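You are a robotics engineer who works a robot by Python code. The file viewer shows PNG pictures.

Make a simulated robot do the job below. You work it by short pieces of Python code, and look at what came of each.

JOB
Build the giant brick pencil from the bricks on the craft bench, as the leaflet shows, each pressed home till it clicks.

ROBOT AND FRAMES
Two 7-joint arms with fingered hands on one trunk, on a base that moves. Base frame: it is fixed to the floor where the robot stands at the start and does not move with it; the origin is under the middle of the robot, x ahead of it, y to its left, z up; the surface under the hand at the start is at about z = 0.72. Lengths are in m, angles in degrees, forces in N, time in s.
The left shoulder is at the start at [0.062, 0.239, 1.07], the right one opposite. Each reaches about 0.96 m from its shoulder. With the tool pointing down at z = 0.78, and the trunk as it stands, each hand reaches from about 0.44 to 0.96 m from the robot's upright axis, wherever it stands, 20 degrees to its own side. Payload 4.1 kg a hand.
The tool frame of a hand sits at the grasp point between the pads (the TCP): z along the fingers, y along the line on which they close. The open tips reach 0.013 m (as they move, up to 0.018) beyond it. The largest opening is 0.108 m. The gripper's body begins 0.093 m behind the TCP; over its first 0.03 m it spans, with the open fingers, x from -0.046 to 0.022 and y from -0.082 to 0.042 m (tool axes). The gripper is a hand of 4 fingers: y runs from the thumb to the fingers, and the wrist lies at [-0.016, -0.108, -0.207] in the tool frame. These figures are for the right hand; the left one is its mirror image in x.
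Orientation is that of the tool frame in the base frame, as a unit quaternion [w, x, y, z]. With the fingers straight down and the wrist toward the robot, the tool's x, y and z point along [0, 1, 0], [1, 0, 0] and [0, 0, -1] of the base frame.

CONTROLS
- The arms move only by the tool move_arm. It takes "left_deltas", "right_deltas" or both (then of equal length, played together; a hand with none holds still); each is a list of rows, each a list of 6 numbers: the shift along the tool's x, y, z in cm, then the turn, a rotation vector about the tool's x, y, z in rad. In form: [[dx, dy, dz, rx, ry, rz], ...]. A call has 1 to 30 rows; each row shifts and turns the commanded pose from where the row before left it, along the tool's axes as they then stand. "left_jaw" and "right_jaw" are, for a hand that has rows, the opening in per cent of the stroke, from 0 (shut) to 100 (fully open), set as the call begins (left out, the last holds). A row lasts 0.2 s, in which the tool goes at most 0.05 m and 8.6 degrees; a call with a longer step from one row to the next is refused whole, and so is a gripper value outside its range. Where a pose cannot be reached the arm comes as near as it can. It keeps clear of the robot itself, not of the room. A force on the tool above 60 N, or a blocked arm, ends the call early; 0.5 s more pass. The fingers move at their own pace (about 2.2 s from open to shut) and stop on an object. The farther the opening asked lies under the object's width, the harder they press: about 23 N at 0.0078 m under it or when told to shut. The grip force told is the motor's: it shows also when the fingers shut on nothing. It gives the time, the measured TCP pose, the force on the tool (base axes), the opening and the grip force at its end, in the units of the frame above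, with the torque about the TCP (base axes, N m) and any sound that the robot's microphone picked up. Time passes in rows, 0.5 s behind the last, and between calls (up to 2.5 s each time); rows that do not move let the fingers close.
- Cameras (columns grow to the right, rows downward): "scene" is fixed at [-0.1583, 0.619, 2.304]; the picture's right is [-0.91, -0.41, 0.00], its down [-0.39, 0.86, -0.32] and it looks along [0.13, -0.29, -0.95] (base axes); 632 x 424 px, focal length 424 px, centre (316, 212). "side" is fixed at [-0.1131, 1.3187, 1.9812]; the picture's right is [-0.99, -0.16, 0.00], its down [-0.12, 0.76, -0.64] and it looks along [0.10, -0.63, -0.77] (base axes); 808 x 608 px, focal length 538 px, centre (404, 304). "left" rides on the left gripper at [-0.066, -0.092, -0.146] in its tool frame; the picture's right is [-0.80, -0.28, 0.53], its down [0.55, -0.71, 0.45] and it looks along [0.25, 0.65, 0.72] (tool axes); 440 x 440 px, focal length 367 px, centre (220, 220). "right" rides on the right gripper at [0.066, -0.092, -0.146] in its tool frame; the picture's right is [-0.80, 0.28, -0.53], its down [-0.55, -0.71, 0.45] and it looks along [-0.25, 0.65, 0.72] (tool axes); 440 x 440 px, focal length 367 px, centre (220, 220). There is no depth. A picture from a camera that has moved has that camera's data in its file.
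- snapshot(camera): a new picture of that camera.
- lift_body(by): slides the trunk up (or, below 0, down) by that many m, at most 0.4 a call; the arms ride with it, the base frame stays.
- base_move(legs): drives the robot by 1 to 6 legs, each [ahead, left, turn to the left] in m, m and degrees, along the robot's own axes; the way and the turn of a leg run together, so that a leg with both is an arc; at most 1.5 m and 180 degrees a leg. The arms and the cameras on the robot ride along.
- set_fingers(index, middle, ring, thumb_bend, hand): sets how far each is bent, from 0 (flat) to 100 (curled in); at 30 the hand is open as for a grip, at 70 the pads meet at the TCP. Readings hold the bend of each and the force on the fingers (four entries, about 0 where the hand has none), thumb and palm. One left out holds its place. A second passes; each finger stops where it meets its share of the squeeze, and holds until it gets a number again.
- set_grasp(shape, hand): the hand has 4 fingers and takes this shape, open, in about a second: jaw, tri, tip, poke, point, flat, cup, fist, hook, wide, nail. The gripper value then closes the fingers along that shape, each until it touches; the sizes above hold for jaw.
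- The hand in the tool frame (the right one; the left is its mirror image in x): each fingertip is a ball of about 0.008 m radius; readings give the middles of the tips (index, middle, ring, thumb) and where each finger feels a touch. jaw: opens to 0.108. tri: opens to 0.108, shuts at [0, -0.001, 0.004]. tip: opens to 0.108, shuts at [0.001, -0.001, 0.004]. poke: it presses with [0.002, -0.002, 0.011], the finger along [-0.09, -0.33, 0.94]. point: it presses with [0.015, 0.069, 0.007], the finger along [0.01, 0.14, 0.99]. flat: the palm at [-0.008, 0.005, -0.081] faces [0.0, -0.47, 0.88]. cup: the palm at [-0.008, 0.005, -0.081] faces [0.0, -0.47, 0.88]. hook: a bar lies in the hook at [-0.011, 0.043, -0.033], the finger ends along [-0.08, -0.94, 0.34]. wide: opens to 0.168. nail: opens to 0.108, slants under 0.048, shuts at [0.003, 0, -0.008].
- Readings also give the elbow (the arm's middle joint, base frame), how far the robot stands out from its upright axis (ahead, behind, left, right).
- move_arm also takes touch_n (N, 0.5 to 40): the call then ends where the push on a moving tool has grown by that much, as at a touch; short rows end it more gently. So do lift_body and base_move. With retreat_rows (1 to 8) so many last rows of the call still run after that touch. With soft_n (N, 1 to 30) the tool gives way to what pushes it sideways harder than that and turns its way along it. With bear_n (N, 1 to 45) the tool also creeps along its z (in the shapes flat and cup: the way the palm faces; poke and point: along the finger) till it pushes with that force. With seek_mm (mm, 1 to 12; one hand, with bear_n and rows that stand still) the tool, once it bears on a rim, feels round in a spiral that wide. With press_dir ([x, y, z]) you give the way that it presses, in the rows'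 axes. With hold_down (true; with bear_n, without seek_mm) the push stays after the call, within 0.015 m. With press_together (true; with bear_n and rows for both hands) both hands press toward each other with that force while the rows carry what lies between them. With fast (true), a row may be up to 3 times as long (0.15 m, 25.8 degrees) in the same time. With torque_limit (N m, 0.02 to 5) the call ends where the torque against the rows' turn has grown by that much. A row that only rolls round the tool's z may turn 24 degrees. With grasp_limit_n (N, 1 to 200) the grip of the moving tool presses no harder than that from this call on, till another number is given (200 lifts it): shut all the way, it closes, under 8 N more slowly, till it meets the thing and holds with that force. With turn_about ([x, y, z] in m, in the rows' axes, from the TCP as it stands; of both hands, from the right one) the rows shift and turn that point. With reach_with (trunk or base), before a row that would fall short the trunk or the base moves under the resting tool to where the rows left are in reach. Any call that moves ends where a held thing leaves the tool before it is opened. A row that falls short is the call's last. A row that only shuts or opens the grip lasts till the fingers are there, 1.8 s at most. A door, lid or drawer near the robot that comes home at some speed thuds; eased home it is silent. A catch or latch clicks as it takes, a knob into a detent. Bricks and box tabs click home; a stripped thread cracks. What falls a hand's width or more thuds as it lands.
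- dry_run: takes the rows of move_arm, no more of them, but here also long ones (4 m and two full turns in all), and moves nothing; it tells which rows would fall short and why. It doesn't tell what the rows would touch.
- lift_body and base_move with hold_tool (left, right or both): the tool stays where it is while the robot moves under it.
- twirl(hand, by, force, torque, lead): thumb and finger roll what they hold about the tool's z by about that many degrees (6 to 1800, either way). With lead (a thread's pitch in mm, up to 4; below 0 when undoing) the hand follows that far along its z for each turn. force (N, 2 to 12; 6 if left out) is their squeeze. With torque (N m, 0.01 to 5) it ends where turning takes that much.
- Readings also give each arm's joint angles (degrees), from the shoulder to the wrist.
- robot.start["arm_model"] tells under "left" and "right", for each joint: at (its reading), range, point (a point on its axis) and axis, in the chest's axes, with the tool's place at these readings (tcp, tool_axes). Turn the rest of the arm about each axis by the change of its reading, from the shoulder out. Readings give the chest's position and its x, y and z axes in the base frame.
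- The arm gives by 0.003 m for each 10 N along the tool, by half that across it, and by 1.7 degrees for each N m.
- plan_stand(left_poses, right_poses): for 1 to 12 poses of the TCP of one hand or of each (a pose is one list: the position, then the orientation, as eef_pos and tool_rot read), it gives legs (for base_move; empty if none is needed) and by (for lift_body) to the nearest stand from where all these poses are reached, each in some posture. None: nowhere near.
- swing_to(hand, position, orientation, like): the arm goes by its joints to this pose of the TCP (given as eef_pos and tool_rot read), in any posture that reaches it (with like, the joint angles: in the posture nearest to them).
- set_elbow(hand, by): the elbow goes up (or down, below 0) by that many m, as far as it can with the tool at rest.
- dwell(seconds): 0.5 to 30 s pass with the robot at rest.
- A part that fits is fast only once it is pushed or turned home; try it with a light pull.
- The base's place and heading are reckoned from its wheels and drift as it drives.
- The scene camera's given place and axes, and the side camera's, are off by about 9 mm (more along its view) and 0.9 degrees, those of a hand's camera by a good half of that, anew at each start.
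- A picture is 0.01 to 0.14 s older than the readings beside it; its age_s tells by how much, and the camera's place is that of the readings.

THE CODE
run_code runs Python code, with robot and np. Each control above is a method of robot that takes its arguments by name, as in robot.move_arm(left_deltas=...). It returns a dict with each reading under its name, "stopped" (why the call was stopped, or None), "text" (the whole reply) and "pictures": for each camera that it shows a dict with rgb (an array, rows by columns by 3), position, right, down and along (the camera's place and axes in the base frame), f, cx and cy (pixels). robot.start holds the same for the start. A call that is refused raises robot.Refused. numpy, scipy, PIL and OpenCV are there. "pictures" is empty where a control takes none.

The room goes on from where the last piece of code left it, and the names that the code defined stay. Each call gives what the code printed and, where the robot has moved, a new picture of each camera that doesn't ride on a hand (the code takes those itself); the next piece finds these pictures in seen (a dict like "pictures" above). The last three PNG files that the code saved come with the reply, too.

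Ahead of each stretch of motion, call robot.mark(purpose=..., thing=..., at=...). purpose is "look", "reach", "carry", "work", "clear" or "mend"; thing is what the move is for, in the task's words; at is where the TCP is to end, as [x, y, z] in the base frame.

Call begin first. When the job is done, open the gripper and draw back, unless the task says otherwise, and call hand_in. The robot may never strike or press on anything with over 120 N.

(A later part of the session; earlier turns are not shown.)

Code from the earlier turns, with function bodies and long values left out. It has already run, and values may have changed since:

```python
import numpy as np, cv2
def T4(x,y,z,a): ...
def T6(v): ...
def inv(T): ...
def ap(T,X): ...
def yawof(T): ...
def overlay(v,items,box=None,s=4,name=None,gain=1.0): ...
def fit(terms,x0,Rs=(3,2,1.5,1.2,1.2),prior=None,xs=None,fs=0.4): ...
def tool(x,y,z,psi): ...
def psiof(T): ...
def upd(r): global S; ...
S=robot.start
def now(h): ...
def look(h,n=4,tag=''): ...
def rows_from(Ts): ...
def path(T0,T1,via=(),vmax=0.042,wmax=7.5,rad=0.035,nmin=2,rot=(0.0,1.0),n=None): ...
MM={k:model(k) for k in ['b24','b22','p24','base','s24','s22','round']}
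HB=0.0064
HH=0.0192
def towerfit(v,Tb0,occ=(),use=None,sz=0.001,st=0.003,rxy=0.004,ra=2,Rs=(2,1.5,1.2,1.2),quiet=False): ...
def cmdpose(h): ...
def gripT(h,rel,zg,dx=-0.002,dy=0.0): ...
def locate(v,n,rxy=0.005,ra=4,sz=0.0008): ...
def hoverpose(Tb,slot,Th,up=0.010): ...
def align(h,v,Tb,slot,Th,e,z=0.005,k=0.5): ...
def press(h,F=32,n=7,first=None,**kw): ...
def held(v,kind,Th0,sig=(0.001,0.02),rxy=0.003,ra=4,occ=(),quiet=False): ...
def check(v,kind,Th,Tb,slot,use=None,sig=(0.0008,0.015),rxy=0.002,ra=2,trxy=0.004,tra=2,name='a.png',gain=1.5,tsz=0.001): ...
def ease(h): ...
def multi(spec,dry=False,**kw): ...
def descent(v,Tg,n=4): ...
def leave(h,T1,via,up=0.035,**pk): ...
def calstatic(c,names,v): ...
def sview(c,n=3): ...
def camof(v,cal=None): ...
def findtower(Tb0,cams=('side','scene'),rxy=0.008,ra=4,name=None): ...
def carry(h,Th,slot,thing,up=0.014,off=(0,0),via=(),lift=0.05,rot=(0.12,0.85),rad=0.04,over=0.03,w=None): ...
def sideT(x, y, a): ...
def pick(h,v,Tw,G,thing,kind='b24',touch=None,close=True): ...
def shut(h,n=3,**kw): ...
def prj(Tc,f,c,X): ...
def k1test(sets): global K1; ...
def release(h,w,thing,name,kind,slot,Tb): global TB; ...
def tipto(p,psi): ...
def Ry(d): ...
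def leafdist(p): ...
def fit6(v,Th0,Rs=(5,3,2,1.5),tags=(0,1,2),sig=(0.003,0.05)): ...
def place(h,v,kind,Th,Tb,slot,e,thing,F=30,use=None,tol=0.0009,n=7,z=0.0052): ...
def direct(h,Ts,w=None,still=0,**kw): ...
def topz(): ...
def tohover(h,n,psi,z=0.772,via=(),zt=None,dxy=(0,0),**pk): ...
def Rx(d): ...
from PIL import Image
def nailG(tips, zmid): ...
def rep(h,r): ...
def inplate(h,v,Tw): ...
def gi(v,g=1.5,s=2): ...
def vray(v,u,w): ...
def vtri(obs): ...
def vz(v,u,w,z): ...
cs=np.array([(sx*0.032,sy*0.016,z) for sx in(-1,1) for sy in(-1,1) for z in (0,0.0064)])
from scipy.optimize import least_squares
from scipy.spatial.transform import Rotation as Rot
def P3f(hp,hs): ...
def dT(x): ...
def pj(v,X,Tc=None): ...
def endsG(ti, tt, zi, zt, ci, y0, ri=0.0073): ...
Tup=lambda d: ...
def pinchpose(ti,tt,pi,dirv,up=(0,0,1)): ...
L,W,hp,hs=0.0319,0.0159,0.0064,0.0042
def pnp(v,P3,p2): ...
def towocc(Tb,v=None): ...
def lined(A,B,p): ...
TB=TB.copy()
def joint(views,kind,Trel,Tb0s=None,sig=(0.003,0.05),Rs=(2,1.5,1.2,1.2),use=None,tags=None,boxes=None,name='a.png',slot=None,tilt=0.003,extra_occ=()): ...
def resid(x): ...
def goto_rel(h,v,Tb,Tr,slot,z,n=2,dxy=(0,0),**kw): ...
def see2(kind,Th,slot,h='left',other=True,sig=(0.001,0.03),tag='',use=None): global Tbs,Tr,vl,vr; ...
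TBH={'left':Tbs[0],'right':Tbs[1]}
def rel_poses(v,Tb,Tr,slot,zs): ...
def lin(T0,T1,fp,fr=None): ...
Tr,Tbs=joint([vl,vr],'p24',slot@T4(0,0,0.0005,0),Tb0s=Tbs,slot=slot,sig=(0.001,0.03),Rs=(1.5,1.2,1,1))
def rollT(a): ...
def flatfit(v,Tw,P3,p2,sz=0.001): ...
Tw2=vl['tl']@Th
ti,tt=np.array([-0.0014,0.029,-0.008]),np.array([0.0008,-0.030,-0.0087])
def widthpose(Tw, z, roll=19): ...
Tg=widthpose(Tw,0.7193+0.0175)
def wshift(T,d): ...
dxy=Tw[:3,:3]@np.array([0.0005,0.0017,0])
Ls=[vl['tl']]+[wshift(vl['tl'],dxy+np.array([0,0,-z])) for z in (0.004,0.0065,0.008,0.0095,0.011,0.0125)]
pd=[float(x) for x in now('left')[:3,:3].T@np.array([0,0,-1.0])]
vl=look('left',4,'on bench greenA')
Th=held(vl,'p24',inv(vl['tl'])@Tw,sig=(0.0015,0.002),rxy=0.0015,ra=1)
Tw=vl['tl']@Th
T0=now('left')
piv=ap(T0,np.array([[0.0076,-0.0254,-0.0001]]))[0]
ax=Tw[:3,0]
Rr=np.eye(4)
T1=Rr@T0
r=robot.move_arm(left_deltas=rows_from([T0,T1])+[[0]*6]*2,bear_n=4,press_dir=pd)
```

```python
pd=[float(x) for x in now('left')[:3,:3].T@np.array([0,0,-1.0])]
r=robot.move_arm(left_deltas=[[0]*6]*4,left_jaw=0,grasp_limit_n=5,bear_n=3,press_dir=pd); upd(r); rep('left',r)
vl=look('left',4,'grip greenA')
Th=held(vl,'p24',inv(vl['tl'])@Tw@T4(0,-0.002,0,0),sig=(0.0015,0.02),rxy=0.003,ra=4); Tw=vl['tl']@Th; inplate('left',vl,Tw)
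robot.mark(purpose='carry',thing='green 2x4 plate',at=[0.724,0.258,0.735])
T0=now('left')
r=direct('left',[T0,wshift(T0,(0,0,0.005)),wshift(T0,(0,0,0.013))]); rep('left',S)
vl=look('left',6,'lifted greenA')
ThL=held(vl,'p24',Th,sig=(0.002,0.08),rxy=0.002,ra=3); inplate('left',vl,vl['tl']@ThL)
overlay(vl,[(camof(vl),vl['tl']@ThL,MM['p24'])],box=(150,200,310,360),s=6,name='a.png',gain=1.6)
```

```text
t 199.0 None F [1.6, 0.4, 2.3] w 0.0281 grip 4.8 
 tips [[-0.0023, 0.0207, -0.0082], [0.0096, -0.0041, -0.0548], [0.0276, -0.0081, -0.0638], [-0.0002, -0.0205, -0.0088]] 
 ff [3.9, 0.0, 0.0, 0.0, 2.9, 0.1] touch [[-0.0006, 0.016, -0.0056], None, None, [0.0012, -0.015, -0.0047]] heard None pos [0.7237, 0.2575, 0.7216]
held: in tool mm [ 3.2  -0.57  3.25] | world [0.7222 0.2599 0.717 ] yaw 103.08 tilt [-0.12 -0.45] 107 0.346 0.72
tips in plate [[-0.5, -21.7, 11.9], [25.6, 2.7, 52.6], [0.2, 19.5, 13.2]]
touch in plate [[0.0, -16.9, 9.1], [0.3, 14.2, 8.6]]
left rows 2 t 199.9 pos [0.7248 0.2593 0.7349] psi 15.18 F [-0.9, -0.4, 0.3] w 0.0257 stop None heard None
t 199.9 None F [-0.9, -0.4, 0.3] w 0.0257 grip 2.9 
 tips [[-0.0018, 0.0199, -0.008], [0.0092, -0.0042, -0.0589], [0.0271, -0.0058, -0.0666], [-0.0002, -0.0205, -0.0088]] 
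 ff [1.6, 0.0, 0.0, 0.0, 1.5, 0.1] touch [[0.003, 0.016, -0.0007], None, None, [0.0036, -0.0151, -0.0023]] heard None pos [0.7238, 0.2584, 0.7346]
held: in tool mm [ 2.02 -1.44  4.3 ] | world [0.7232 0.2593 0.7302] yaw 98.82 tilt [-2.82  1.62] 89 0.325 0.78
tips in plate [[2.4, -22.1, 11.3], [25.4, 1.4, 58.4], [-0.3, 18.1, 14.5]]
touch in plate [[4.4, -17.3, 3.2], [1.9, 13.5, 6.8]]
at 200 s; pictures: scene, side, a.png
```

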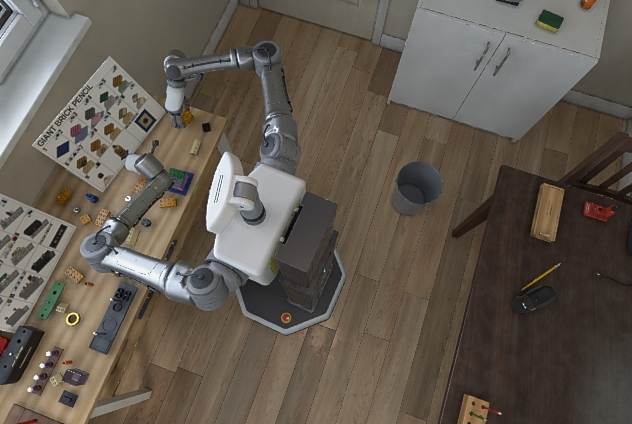

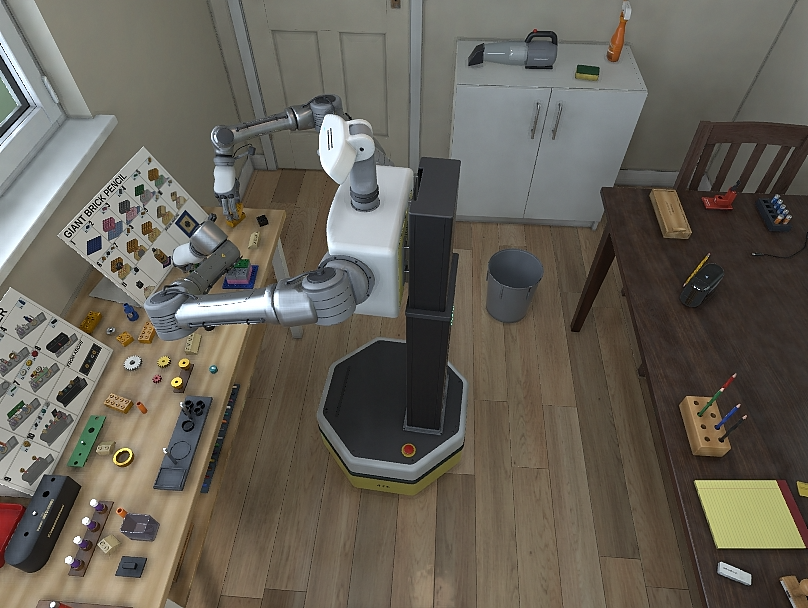

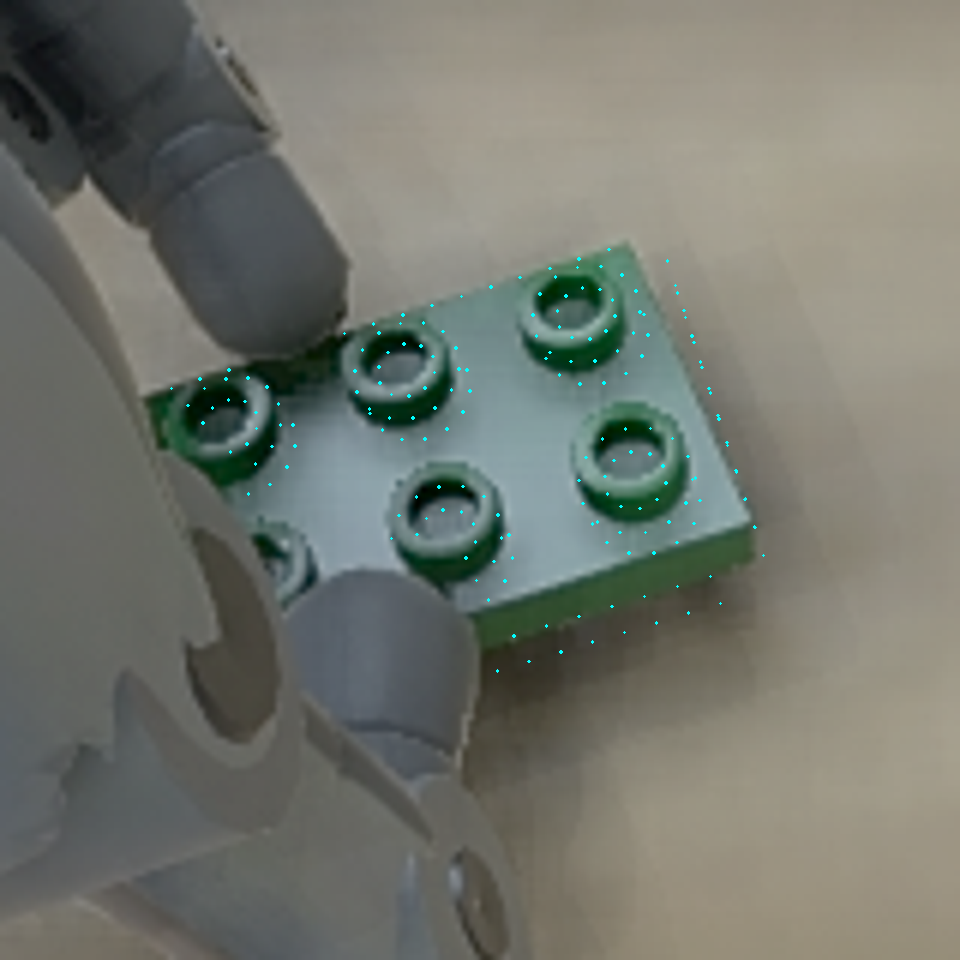

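```python
def ptfit(v,T0,P3,p2,sp=0.003,sr=0.15):
    def resid(x): return np.r_[(pj(v,ap(T0@T6(x),P3))-p2).ravel()/0.3,x[:3]/sp,x[3:]/sr]
    s=least_squares(resid,np.zeros(6),x_scale=[1e-3]*3+[0.01]*3); print(np.round(s.x,4),np.round(s.fun[:-6],1))
    return T0@T6(s.x)
P3=np.array([(x,y,hp+hs) for x,y in[(-.024,-.008),(-.024,.008),(-.008,-.008),(-.008,.008),(.008,-.008)]]+[(-L,-W,hp),(-L,W,hp),(-L,W,0)])
p2=np.array([(570,301),(629,450),(396,358),(446,507),(221,413),(626,240),(751,524),(755,560)])/6+np.array([150,200])
Tw1=ptfit(vl,vl['tl']@Th,P3,p2); inplate('left',vl,Tw1)
def efit(v,kind,T0,sig=(0.002,0.06),Rs=(1.5,1.2,1,1),occ=()):
    Tc=camof(v); w=np.r_[[1/sig[0]]*3,[1/sig[1]]*3]
    x,info=fit(lambda q:[(v,Tc,T0@T6(q),MM[kind],occ,None)],np.zeros(6),Rs=Rs,prior=lambda q:q*w,xs=np.array([0.001]*3+[0.01]*3))
    return T0@T6(x),info
Tw2,info=efit(vl,'p24',Tw1); print(info['n'],info['med'],info['inl']); inplate('left',vl,Tw2)
print(np.round(Tw2,3)); print('moved in hand',np.round((inv(Th)@inv(vl['tl'])@Tw2)[:3,3]*1000,1),np.round(np.degrees(Rot.from_matrix((inv(Th)@inv(vl['tl'])@Tw2)[:3,:3]).as_rotvec()),1))
overlay(vl,[(camof(vl),Tw2,MM['p24'])],box=(150,200,310,360),s=6,name='a.png',gain=1.6)
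r=robot.dwell(seconds=0.5); upd(r); rep('left',r)
```

```text
[ 0.0001 -0.0022 -0.0034  0.0367 -0.0902  0.0125] [-0.9  1.2 -0.5 -0.6 -0.1 -0.3  0.1  0.2  0.1 -0.3  0.3 -0.7  1.  -0.3
 -0.2  0.7]
tips in plate [[0.9, -18.2, 15.6], [31.9, 6.6, 57.1], [1.9, 22.3, 15.7]]
touch in plate [[2.1, -14.3, 7.0], [2.7, 16.9, 8.2]]
156 0.322 0.83
tips in plate [[0.8, -18.2, 15.7], [30.2, 8.5, 57.1], [1.0, 22.2, 14.5]]
touch in plate [[2.2, -14.5, 6.9], [2.1, 16.6, 7.2]]
[[-0.219 -0.972  0.081  0.725]
 [ 0.973 -0.224 -0.054  0.261]
 [ 0.071  0.067  0.995  0.728]
 [ 0.     0.     0.     1.   ]]
moved in hand [ 0.  -1.7 -2.8] [ 3.9 -3.6 -0.3]
t 200.4 None F [0.5, -0.5, -0.3] w 0.0258 grip 3.2 
 tips [[-0.0018, 0.0199, -0.008], [0.0094, -0.003, -0.0578], [0.0271, -0.0058, -0.0666], [-0.0002, -0.0205, -0.0088]] 
 ff [2.5, 0.0, 0.0, 0.0, 2.5, 0.0] touch [[0.0026, 0.0159, -0.001], None, None, [0.0047, -0.0154, -0.0017]] heard None pos [0.7239, 0.2583, 0.7345]
at 200 s; pictures: scene, side, a.png
```

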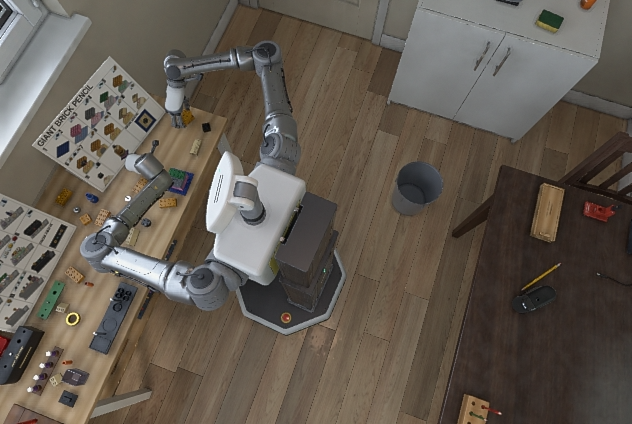

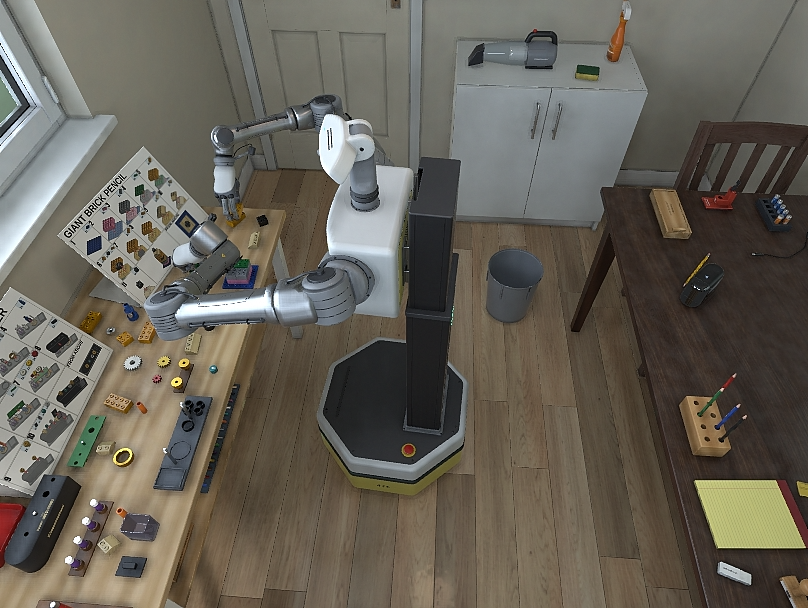

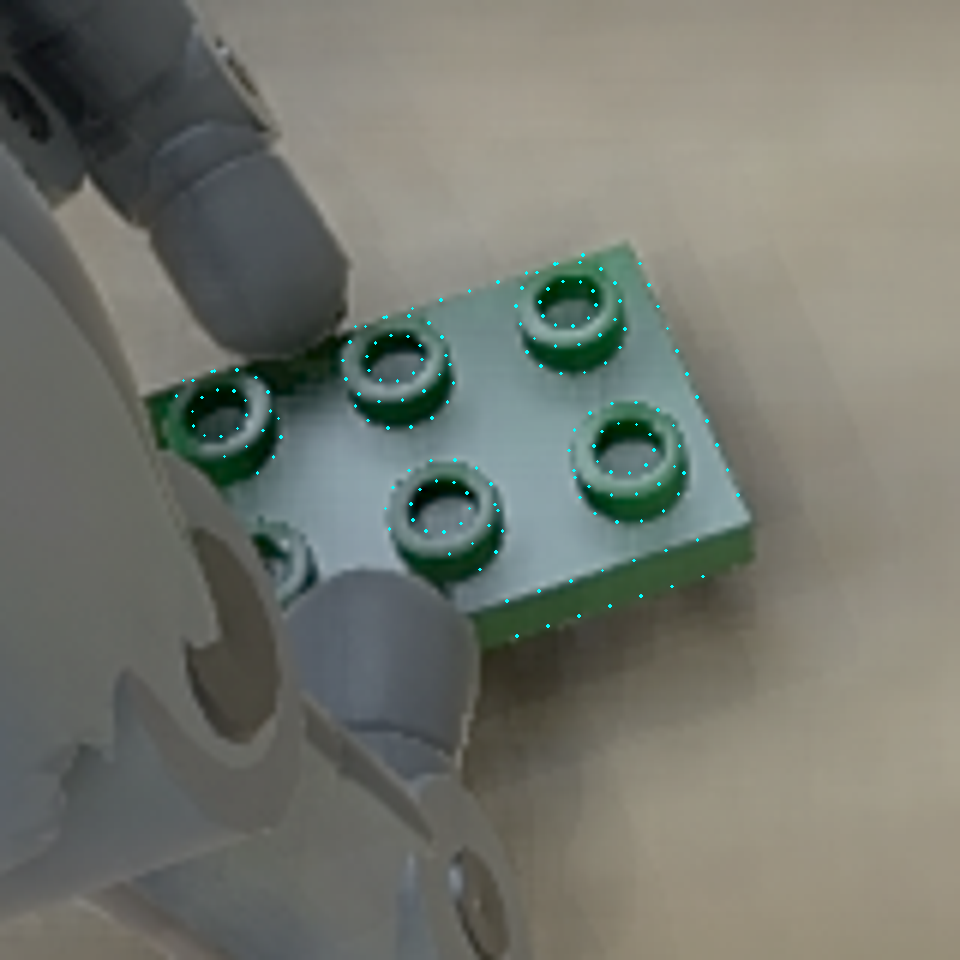

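```python
ThL=inv(vl['tl'])@Tw2
# take out the depth bias, using the finger contacts (they must be symmetric about the plate's middle)
cam=inv(vl['tl'])@camof(vl); dray=ThL[:3,3]-cam[:3,3]; dray/=np.linalg.norm(dray)
ThL[:3,3]-=dray*0.002
print(np.round(ap(inv(ThL),np.array([p for p in S['left_touch'] if p is not None]))*1000,1))
TB[:2,3]=Tbs[0][:2,3]; TB[:3,:3]=T4(0,0,0,7.25)[:3,:3]
slot=T4(0,0.016,HB+2*HH,0)
Tg=TB@slot@T4(0,0.002,0.0135,0)@inv(ThL)
T0=now('left')
Ls=path(T0,Tg,via=[(T0[0,3]-0.01,T0[1,3],0.775),(0.64,0.285,Tg[2,3]+0.012),(Tg[0,3]+0.015,Tg[1,3],Tg[2,3]+0.010)],rad=0.03,rot=(0.08,0.85),vmax=0.02,wmax=6.5)
for T in Ls: 
    c=ap(inv(TB)@T@ThL,cs)*1000; print(np.round(T[:3,3],3),round(psiof(T)),'umin',round(c[:,0].min()),'zmin',round(c[:,2].min(),1),'thumb',np.round(ap(T,np.array([[0,-0.065,-0.02]]))[0],3))
multi({'left':(Ls+[TB@slot@inv(ThL)],None)},dry=True)
```

```text
[[  2.  -15.5   5.7]
 [  2.9  15.8   4.5]]
[0.725 0.259 0.735] 15 umin 133 zmin 6.2 thumb [0.661 0.249 0.756]
[0.723 0.259 0.741] 15 umin 131 zmin 12.8 thumb [0.659 0.249 0.762]
[0.72  0.259 0.754] 13 umin 129 zmin 25.1 thumb [0.655 0.252 0.775]
[0.715 0.26  0.763] 6 umin 125 zmin 34.2 thumb [0.651 0.26  0.783]
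[0.709 0.262 0.77 ] 0 umin 116 zmin 42.1 thumb [0.645 0.269 0.791]
[0.702 0.264 0.776] -6 umin 106 zmin 48.4 thumb [0.638 0.278 0.797]
[0.693 0.267 0.781] -13 umin 95 zmin 53.0 thumb [0.632 0.288 0.801]
[0.684 0.27  0.783] -19 umin 84 zmin 56.1 thumb [0.626 0.298 0.804]
[0.675 0.273 0.786] -25 umin 74 zmin 58.9 thumb [0.62  0.307 0.806]
[0.666 0.276 0.788] -32 umin 64 zmin 61.6 thumb [0.615 0.316 0.808]
[0.657 0.279 0.791] -38 umin 54 zmin 64.1 thumb [0.611 0.325 0.81 ]
[0.647 0.282 0.792] -44 umin 44 zmin 66.1 thumb [0.606 0.333 0.811]
[0.638 0.285 0.794] -51 umin 35 zmin 67.5 thumb [0.603 0.34  0.812]
[0.628 0.287 0.795] -57 umin 26 zmin 68.5 thumb [0.6   0.346 0.812]
[0.619 0.289 0.795] -63 umin 17 zmin 69.0 thumb [0.597 0.351 0.812]
[0.609 0.291 0.795] -70 umin 8 zmin 69.0 thumb [0.594 0.355 0.812]
[0.599 0.293 0.794] -76 umin 0 zmin 68.6 thumb [0.591 0.359 0.811]
[0.587 0.295 0.792] -80 umin -11 zmin 67.0 thumb [0.584 0.361 0.809]
[0.571 0.297 0.787] -80 umin -26 zmin 61.9 thumb [0.568 0.363 0.804]
[0.565 0.297 0.784] -80 umin -32 zmin 58.3 thumb [0.562 0.363 0.8  ]
every row is in reach
left fingertips at the last pose, as now bent (base frame): [[0.569, 0.273, 0.778], [0.594, 0.302, 0.819], [0.613, 0.309, 0.82], [0.564, 0.314, 0.777]]
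at 200 s; pictures: scene, side
```

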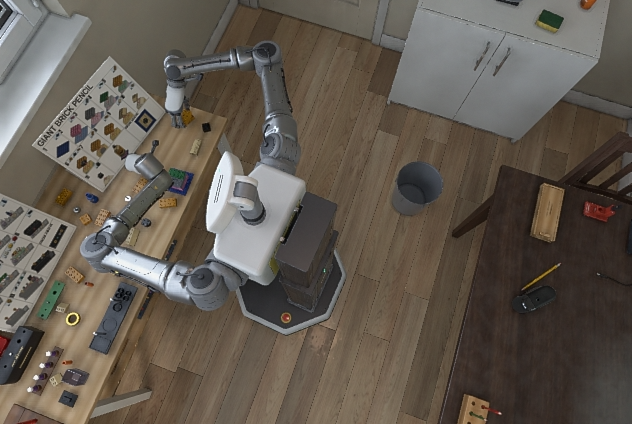

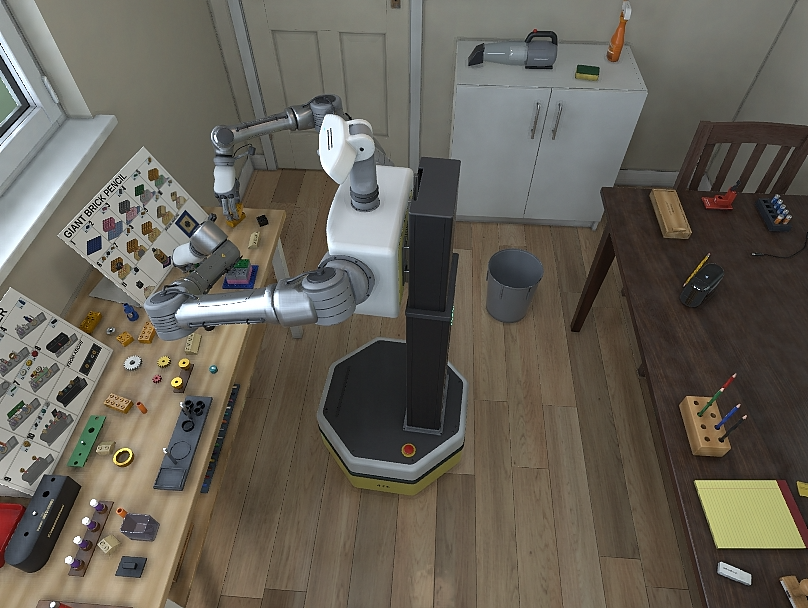

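```python
robot.mark(purpose='carry',thing='green 2x4 plate',at=[float(x) for x in (TB@slot@inv(ThL))[:3,3]])
r=multi({'left':(Ls,None)}); rep('left',S)
vl=look('left',6,'hover place greenA'); vr=look('right',6)
im=Image.new('RGB',(1800,900))
im.paste(Image.fromarray(np.clip(np.array(vl['rgb']).astype(float)*1.6,0,255).astype(np.uint8)[170:395,130:355]).resize((900,900),Image.LANCZOS),(0,0))
im.paste(Image.fromarray(np.clip(np.array(vr['rgb']).astype(float)*1.3,0,255).astype(np.uint8)[0:150,160:310]).resize((900,900),Image.LANCZOS),(900,0)); im.save('l.png')
```

```text
left rows 19 t 204.7 pos [0.5648 0.2949 0.783 ] err mm [-0.5 -2.1 -0.7] psi -80.3 tilt [-22.24  -5.38] F [0.1, 0.2, -0.3] w 0.0242 q [ 112.   27. -138.  106.   50.   25.   69.]
stop None heard None
t 204.7 None F [0.1, 0.2, -0.3] w 0.0242 grip 3.3 
 tips [[-0.0017, 0.0191, -0.0082], [0.0094, -0.003, -0.0578], [0.0269, -0.0068, -0.0673], [-0.0002, -0.0205, -0.0088]] 
 ff [2.5, 0.1, 0.0, 0.1, 2.5, 0.0] touch [[0.002, 0.0158, -0.0008], None, None, [0.0043, -0.0146, -0.0011]] heard None pos [0.5635, 0.2933, 0.7835]
at 205 s; pictures: scene, side, l.png
```

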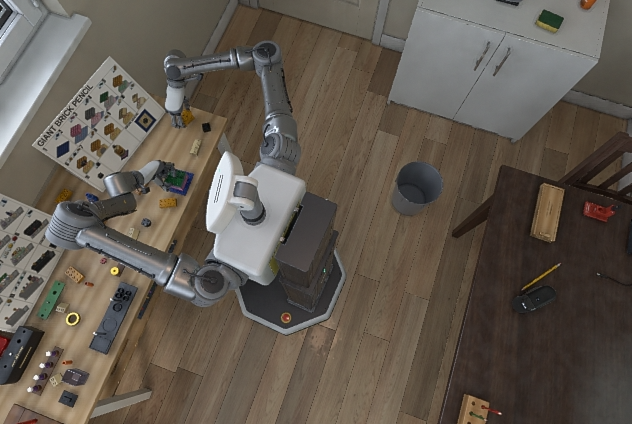

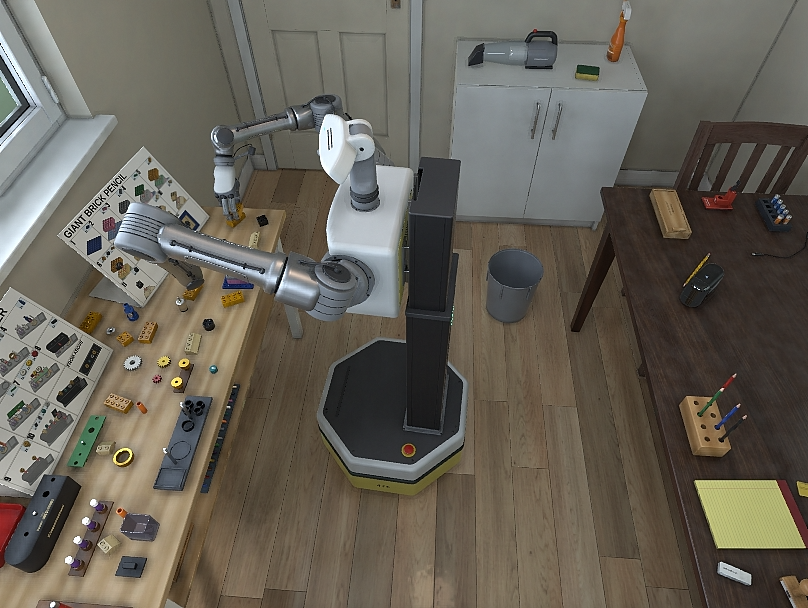

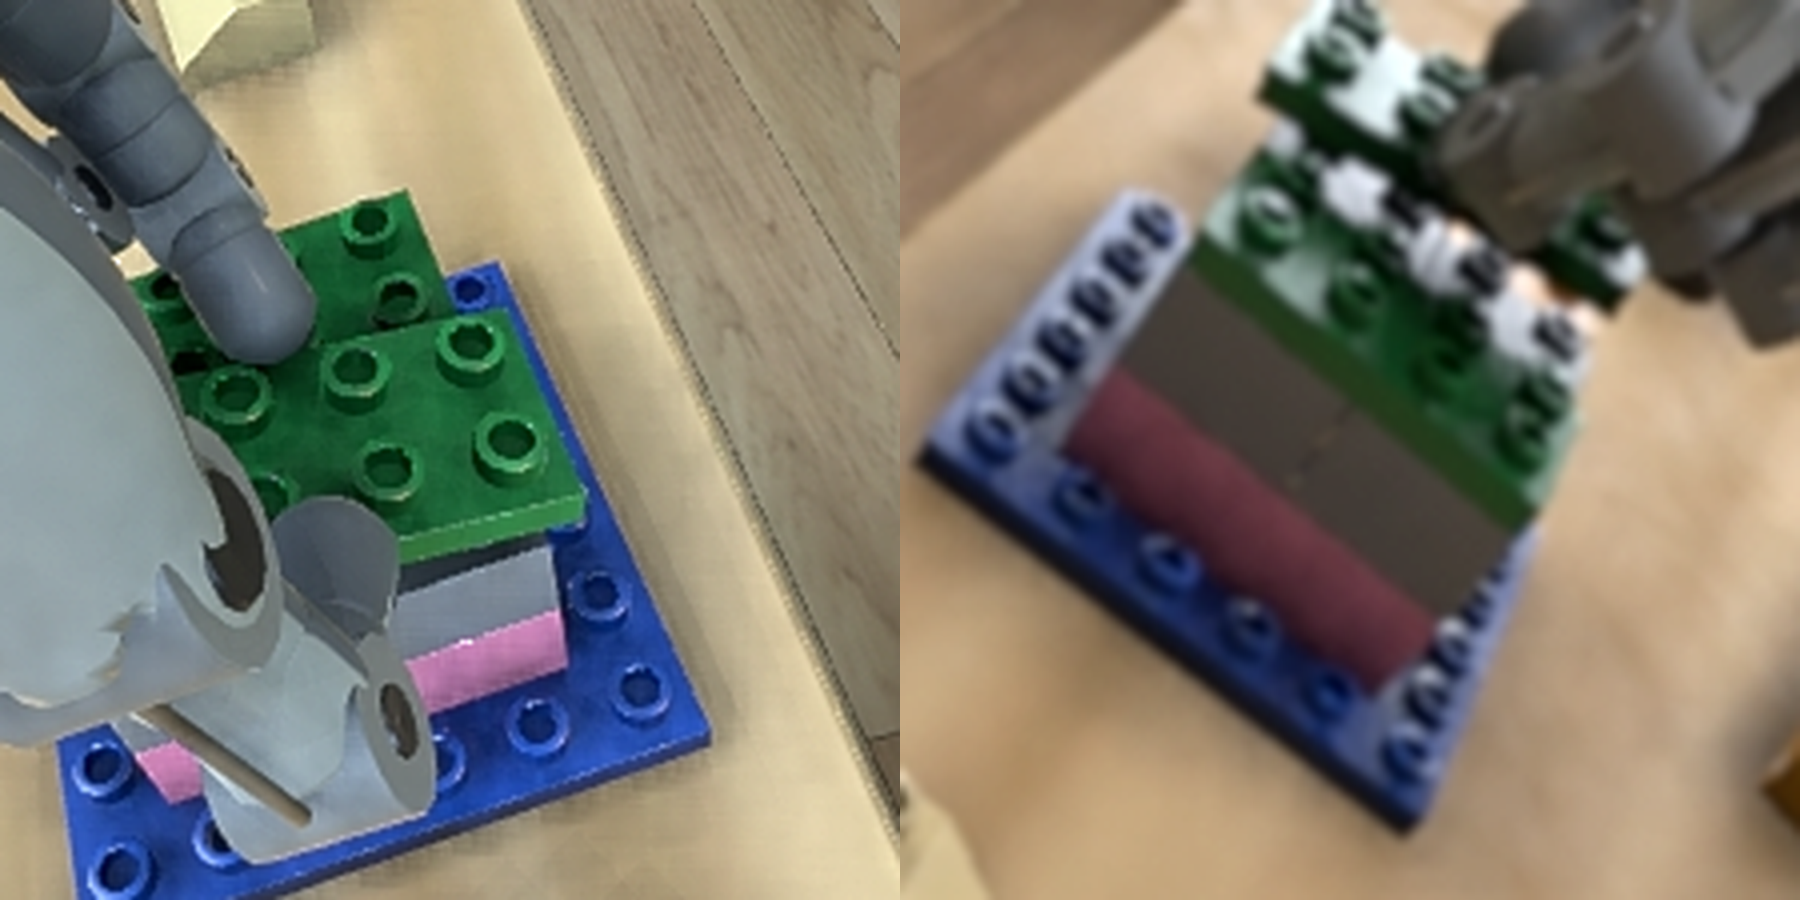

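```python
TBH['left']=towerfit(vl,TB,rxy=0.004,occ=[(MM['p24'],vl['tl']@ThL)])[0]
TBH['right']=Tbs[1]
P3l=P3; p2l=np.array([(470,340),(508,438),(357,368),(389,464),(237,390),(500,308),(584,489),(582,522)])/4+np.array([130,170])
P3r=np.array([(-L,-W,hp),(-L,-W,0),(L,-W,hp),(L,-W,0)]); p2r=np.array([(367,68),(357,97),(730,283),(717,312)])/6+np.array([160,0])
Tr0=inv(TBH['left'])@vl['tl']@ThL
def resid(x): 
    T=Tr0@T6(x); return np.r_[(pj(vl,ap(TBH['left']@T,P3l))-p2l).ravel()/0.3,(pj(vr,ap(TBH['right']@T,P3r))-p2r).ravel()/0.7]
s=least_squares(resid,np.zeros(6),x_scale=[1e-3]*3+[0.01]*3); print(np.round(s.x,4),np.round(s.fun,1))
Tr1=Tr0@T6(s.x); E=inv(slot)@Tr1; print(np.round(E[:3,3]*1000,2),np.round(np.degrees(Rot.from_matrix(E[:3,:3]).as_rotvec()),2))
Tr,Tbs=joint([vl,vr],'p24',Tr1,Tb0s=[TBH['left'],TBH['right']],slot=slot,Rs=(1.5,1.2,1.0,1.0))
TBH={'left':Tbs[0],'right':Tbs[1]}
ThL=inv(vl['tl'])@Tbs[0]@Tr
print(np.round(ap(inv(ThL),np.array([p for p in S['left_touch'] if p is not None]))*1000,1))
```

```text
tower top [0.5741 0.2782 0.7698] dz mm -1.5 yaw 8.54 tilt [-0.06 -0.04] 373 0.292 0.78
[ 0.0008  0.0003 -0.0007  0.0104 -0.2063  0.0356] [-1.5  1.7  1.5 -1.6 -3.  -1.5 -0.1 -0.4 -2.2  1.1  0.4  0.2  2.7  2.6
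 -1.2 -1.2 -3.5 -2.8 -4.7  0.1 -1.2 -3.  -2.9 -1.1]
[-4.51  1.91 13.56] [  0.62 -11.82   0.85]
vs slot mm [-4.6   1.88 13.12] deg [-1.7  -9.92 -0.31] 1254 0.316 0.79
[[  1.7 -15.6   6.7]
 [  3.   14.8   5.8]]
at 205 s; pictures: a.png
```

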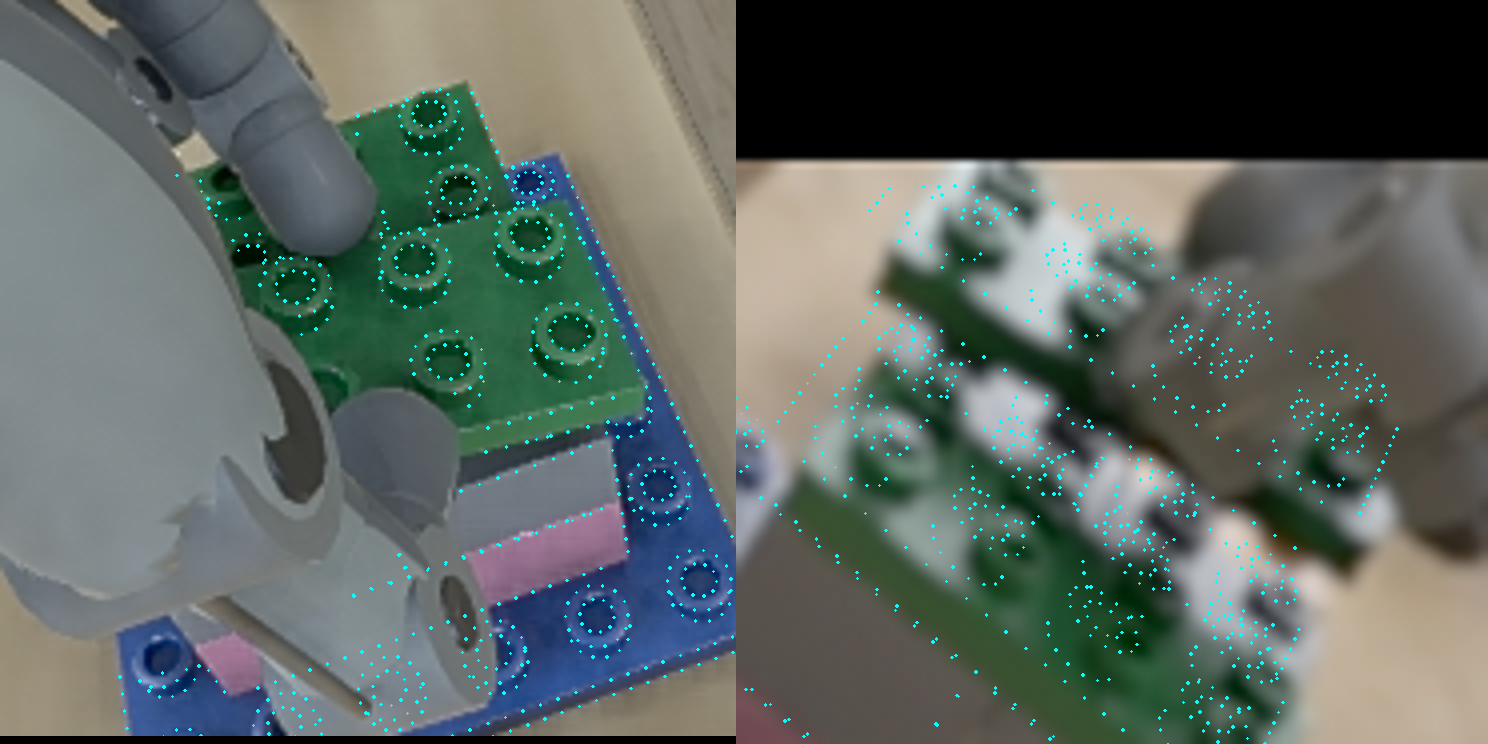

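```python
P3b=np.array([(-48,-48,6.4),(-48,-48,0),(48,-48,6.4),(48,-48,0),(-32,-32,44.8),(32,-32,44.8),(-32,-32,6.4),(32,-32,6.4),(-48,48,6.4),(-32,-32,51.2),(32,-32,51.2)])/1000
p2b=np.array([(22,438),(15,458),(522,812),(508,833),(286,268),(622,541),(160,452),(480,697),(225,188),(297,236),(636,514)])/6+np.array([160,0])
def resid(x): return np.r_[(pj(vr,ap(Tbs[1]@T6(x),P3b))-p2b).ravel()/0.6,x[2]/0.0005,x[3:5]/0.001]
s=least_squares(resid,np.zeros(6),x_scale=[1e-3]*3+[0.01]*3); print(np.round(s.x,4),np.round(s.fun,1))
TBH['right']=Tbs[1]@T6(s.x)
def resid(x): 
    T=Tr0@T6(x); return np.r_[(pj(vl,ap(TBH['left']@T,P3l))-p2l).ravel()/0.3,(pj(vr,ap(TBH['right']@T,P3r))-p2r).ravel()/0.7]
s=least_squares(resid,np.zeros(6),x_scale=[1e-3]*3+[0.01]*3); print(np.round(s.x,4),np.round(s.fun,1))
Tr1=Tr0@T6(s.x); E=inv(slot)@Tr1; print(np.round(E[:3,3]*1000,2),np.round(np.degrees(Rot.from_matrix(E[:3,:3]).as_rotvec()),2))
Tr,Tbs=joint([vl,vr],'p24',Tr1,Tb0s=[TBH['left'],TBH['right']],slot=slot,Rs=(1.5,1.2,1.0,1.0))
TBH={'left':Tbs[0],'right':Tbs[1]}
ThL=inv(vl['tl'])@Tbs[0]@Tr
print([ (np.round(T[:3,3],4),round(yawof(T),2)) for T in Tbs])
print(np.round(ap(inv(ThL),np.array([p for p in S['left_touch'] if p is not None]))*1000,1))
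```

```text
[ 0.0038  0.002  -0.0011 -0.     -0.0001  0.0182] [ 2.5 -0.5 -0.5  2.3  1.9  1.1 -0.6  1.7 -2.3 -1.6 -0.9  0.1 -1.7  0.3
 -1.5  1.2  1.  -2.5  0.9 -2.4  2.5 -0.5 -2.2 -0.  -0.1]
[ 0.0007  0.0005 -0.0003  0.0067 -0.1937  0.0261] [-0.5  1.1  1.6 -1.4 -2.5 -1.9 -0.6 -0.2 -1.9  0.8  2.3 -0.8  2.9  2.9
 -0.5 -1.1 -0.3  0.2 -1.7  2.9  1.9 -0.2  0.1  1.6]
[-4.58  2.14 14.  ] [  0.42 -11.1    0.3 ]
vs slot mm [-4.62  1.93 13.24] deg [ -1.82 -10.98   0.21] 1441 0.315 0.79
[(array([0.5741, 0.2779, 0.7181]), np.float64(8.5)), (array([0.575 , 0.2792, 0.7202]), np.float64(8.36))]
[[  1.7 -15.7   6.5]
 [  3.2  14.8   5.6]]
at 205 s; pictures: a.png
```

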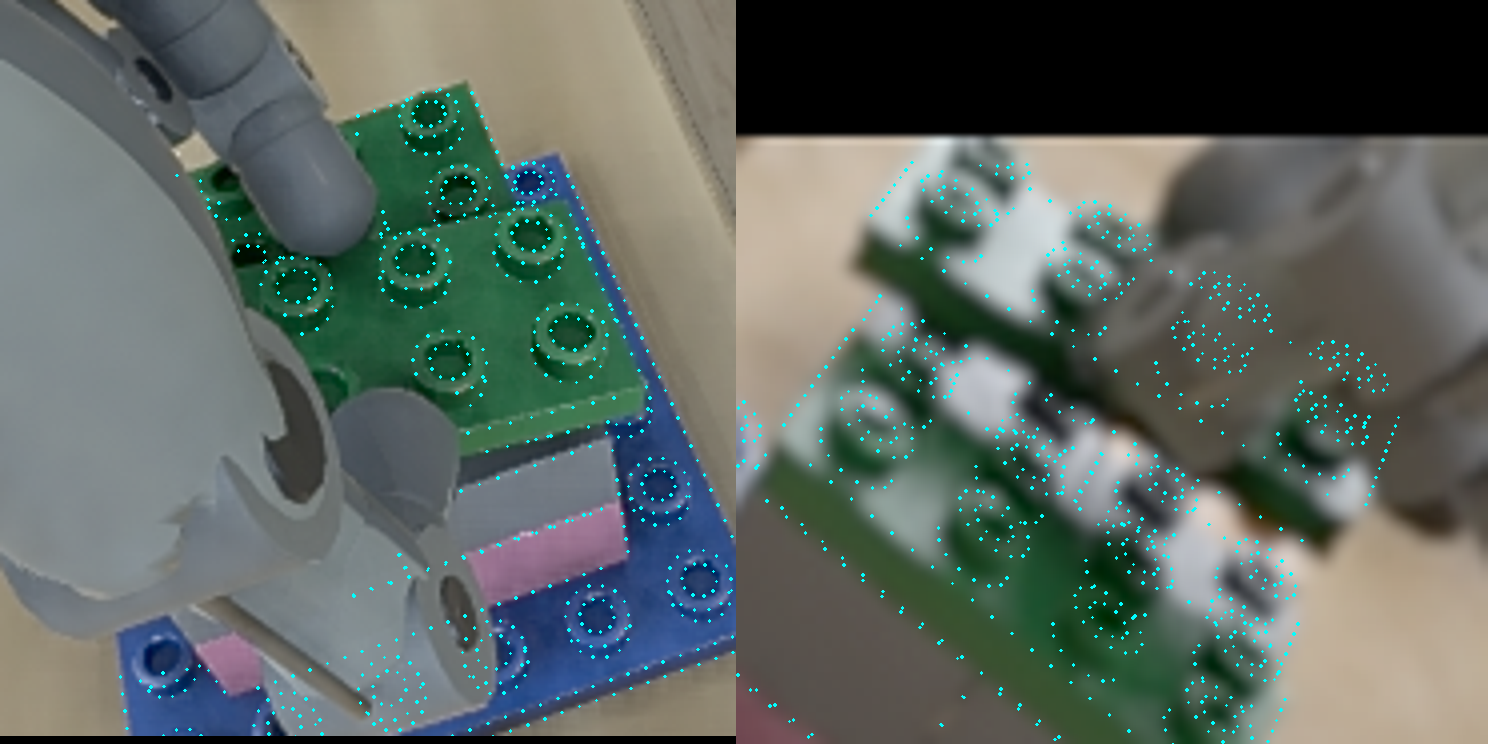

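```python
pv=np.array([0.0025,0,0.006])
def pivpose(z,pitch,dw=0.0003):
    R=np.eye(4); R[:3,:3]=Rot.from_rotvec([0,np.radians(pitch),0]).as_matrix(); R[:3,3]=pv-R[:3,:3]@pv
    return slot@T4(0,dw,z,0)@R
T1=Tbs[0]@pivpose(0.008,-2.0)@inv(ThL)
Ls=lin(vl['tl'],T1,[0.4,0.8,1],[0.45,0.9,1])
r=multi({'left':(Ls,None)}); rep('left',S)
vl,ThL=see2('p24',ThL,slot,sig=(0.001,0.06))
print(np.round(ap(inv(ThL),np.array([p for p in S['left_touch'] if p is not None]))*1000,1))
print('pivot in slot',np.round(ap(inv(slot)@Tr,pv[None])*1000,2))
```

```text
left rows 3 t 205.8 pos [0.5709 0.2948 0.7788] err mm [-0.   0.9  0.9] psi -80.36 tilt [-30.48  -4.97] F [0.7, -0.3, -1.2] w 0.0223 q [ 109.   24. -141.   96.   40.   38.   84.]
stop None heard None
t 205.8 None F [0.7, -0.3, -1.2] w 0.0223 grip 3.1 
 tips [[-0.0024, 0.0188, -0.0078], [0.0094, -0.003, -0.0578], [0.0267, -0.0071, -0.0665], [0.0001, -0.0205, -0.007]] 
 ff [3.0, 0.0, 0.0, 0.0, 3.0, 0.0] touch [[0.0032, 0.0158, -0.0001], None, None, [0.005, -0.0154, 0.0]] heard None pos [0.5705, 0.294, 0.7773]
vs slot mm [0.69 0.82 7.39] deg [-1.76 -1.51 -0.52] 1317 0.292 0.81
in tool [4.4 0.2 6. ] tower [0.5732 0.2781 0.7191] 8.52
[[  2.9 -15.8   5.2]
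 [  3.4  15.5   5.2]]
pivot in slot [[ 3.04  0.98 13.45]]
at 206 s; pictures: scene, side, a.png
```

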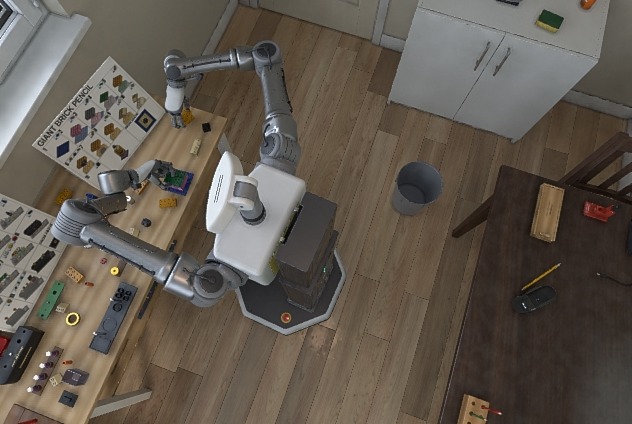

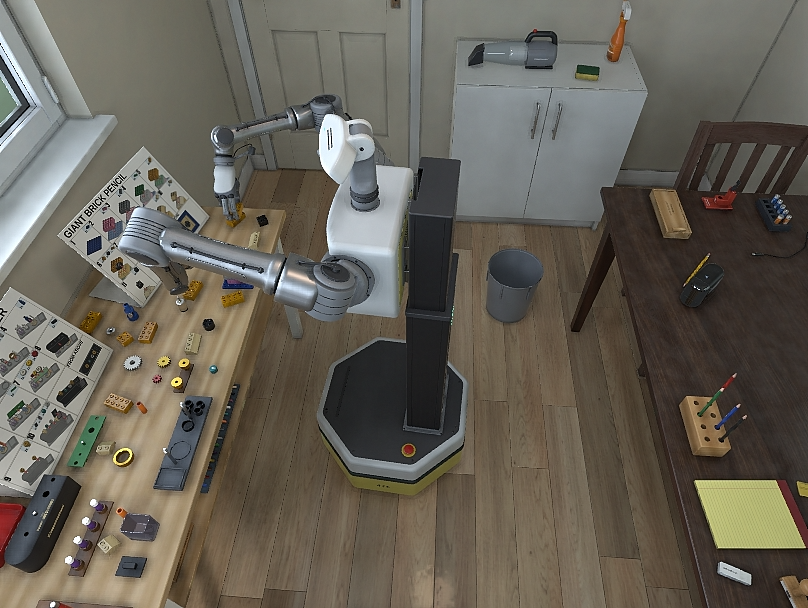

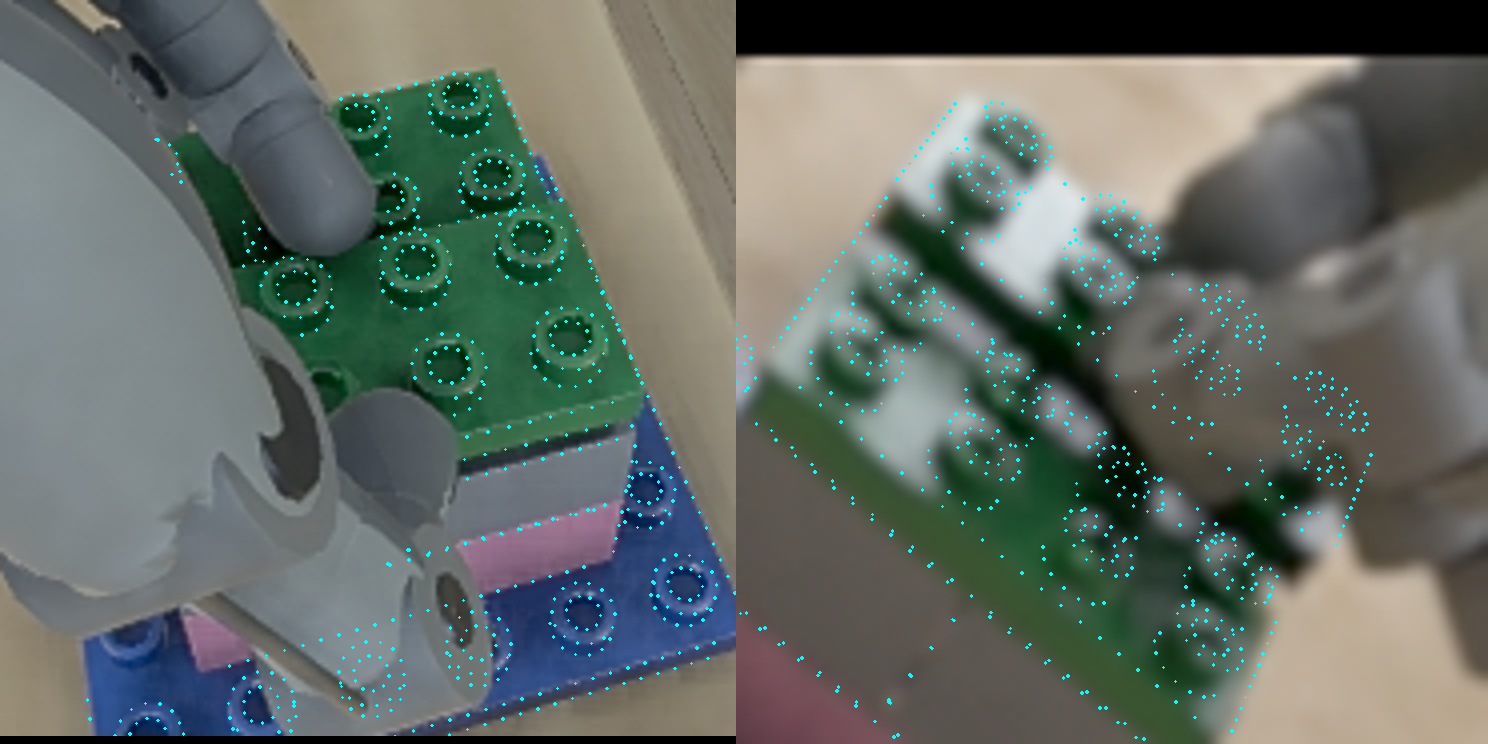

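```python
d0=Tbs[0][:3,:3]@np.array([-0.0006,-0.0004,0])
Ls=[vl['tl']]+[wshift(vl['tl'],d0*k+np.array([0,0,-z])) for k,z in ((0.6,0.0015),(1,0.003),(1,0.004),(1,0.005),(1,0.006))]
r=direct('left',Ls,touch_n=2.0); rep('left',S)
vl,ThL=see2('p24',ThL,slot,sig=(0.001,0.06))
print('pivot in slot',np.round(ap(inv(slot)@Tr,pv[None])*1000,2))
```

```text
left rows 5 t 207.2 pos [0.5702 0.2941 0.7752] psi -80.25 F [0.0, -0.7, 0.2] w 0.0218 stop stopped in row 5 (left hand): the force on the tool changed by as much as was asked; the commanded pose now lies on the row's line, as far along as the tool got heard None
t 207.2 stopped in row 5 (left hand): the force on the tool changed by as much as was asked; the commanded pose now lies on the row's line, as far along as the tool got F [0.0, -0.7, 0.2] w 0.0218 grip 3.3 
 tips [[-0.0024, 0.0188, -0.0078], [0.0094, -0.003, -0.0578], [0.0267, -0.0071, -0.0665], [0.0001, -0.0205, -0.007]] 
 ff [3.4, 0.0, 0.0, 0.0, 3.3, 0.1] touch [[0.0033, 0.0161, 0.0003], None, None, [0.0047, -0.0156, 0.0]] heard None pos [0.5682, 0.2944, 0.7751]
vs slot mm [-1.12  0.48  3.5 ] deg [-2.07 -1.06 -1.05] 1306 0.303 0.82
in tool [4.3 0.2 6.1] tower [0.5742 0.2781 0.7193] 8.88
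pivot in slot [[1.27 0.65 9.54]]
at 207 s; pictures: scene, side, a.png
```

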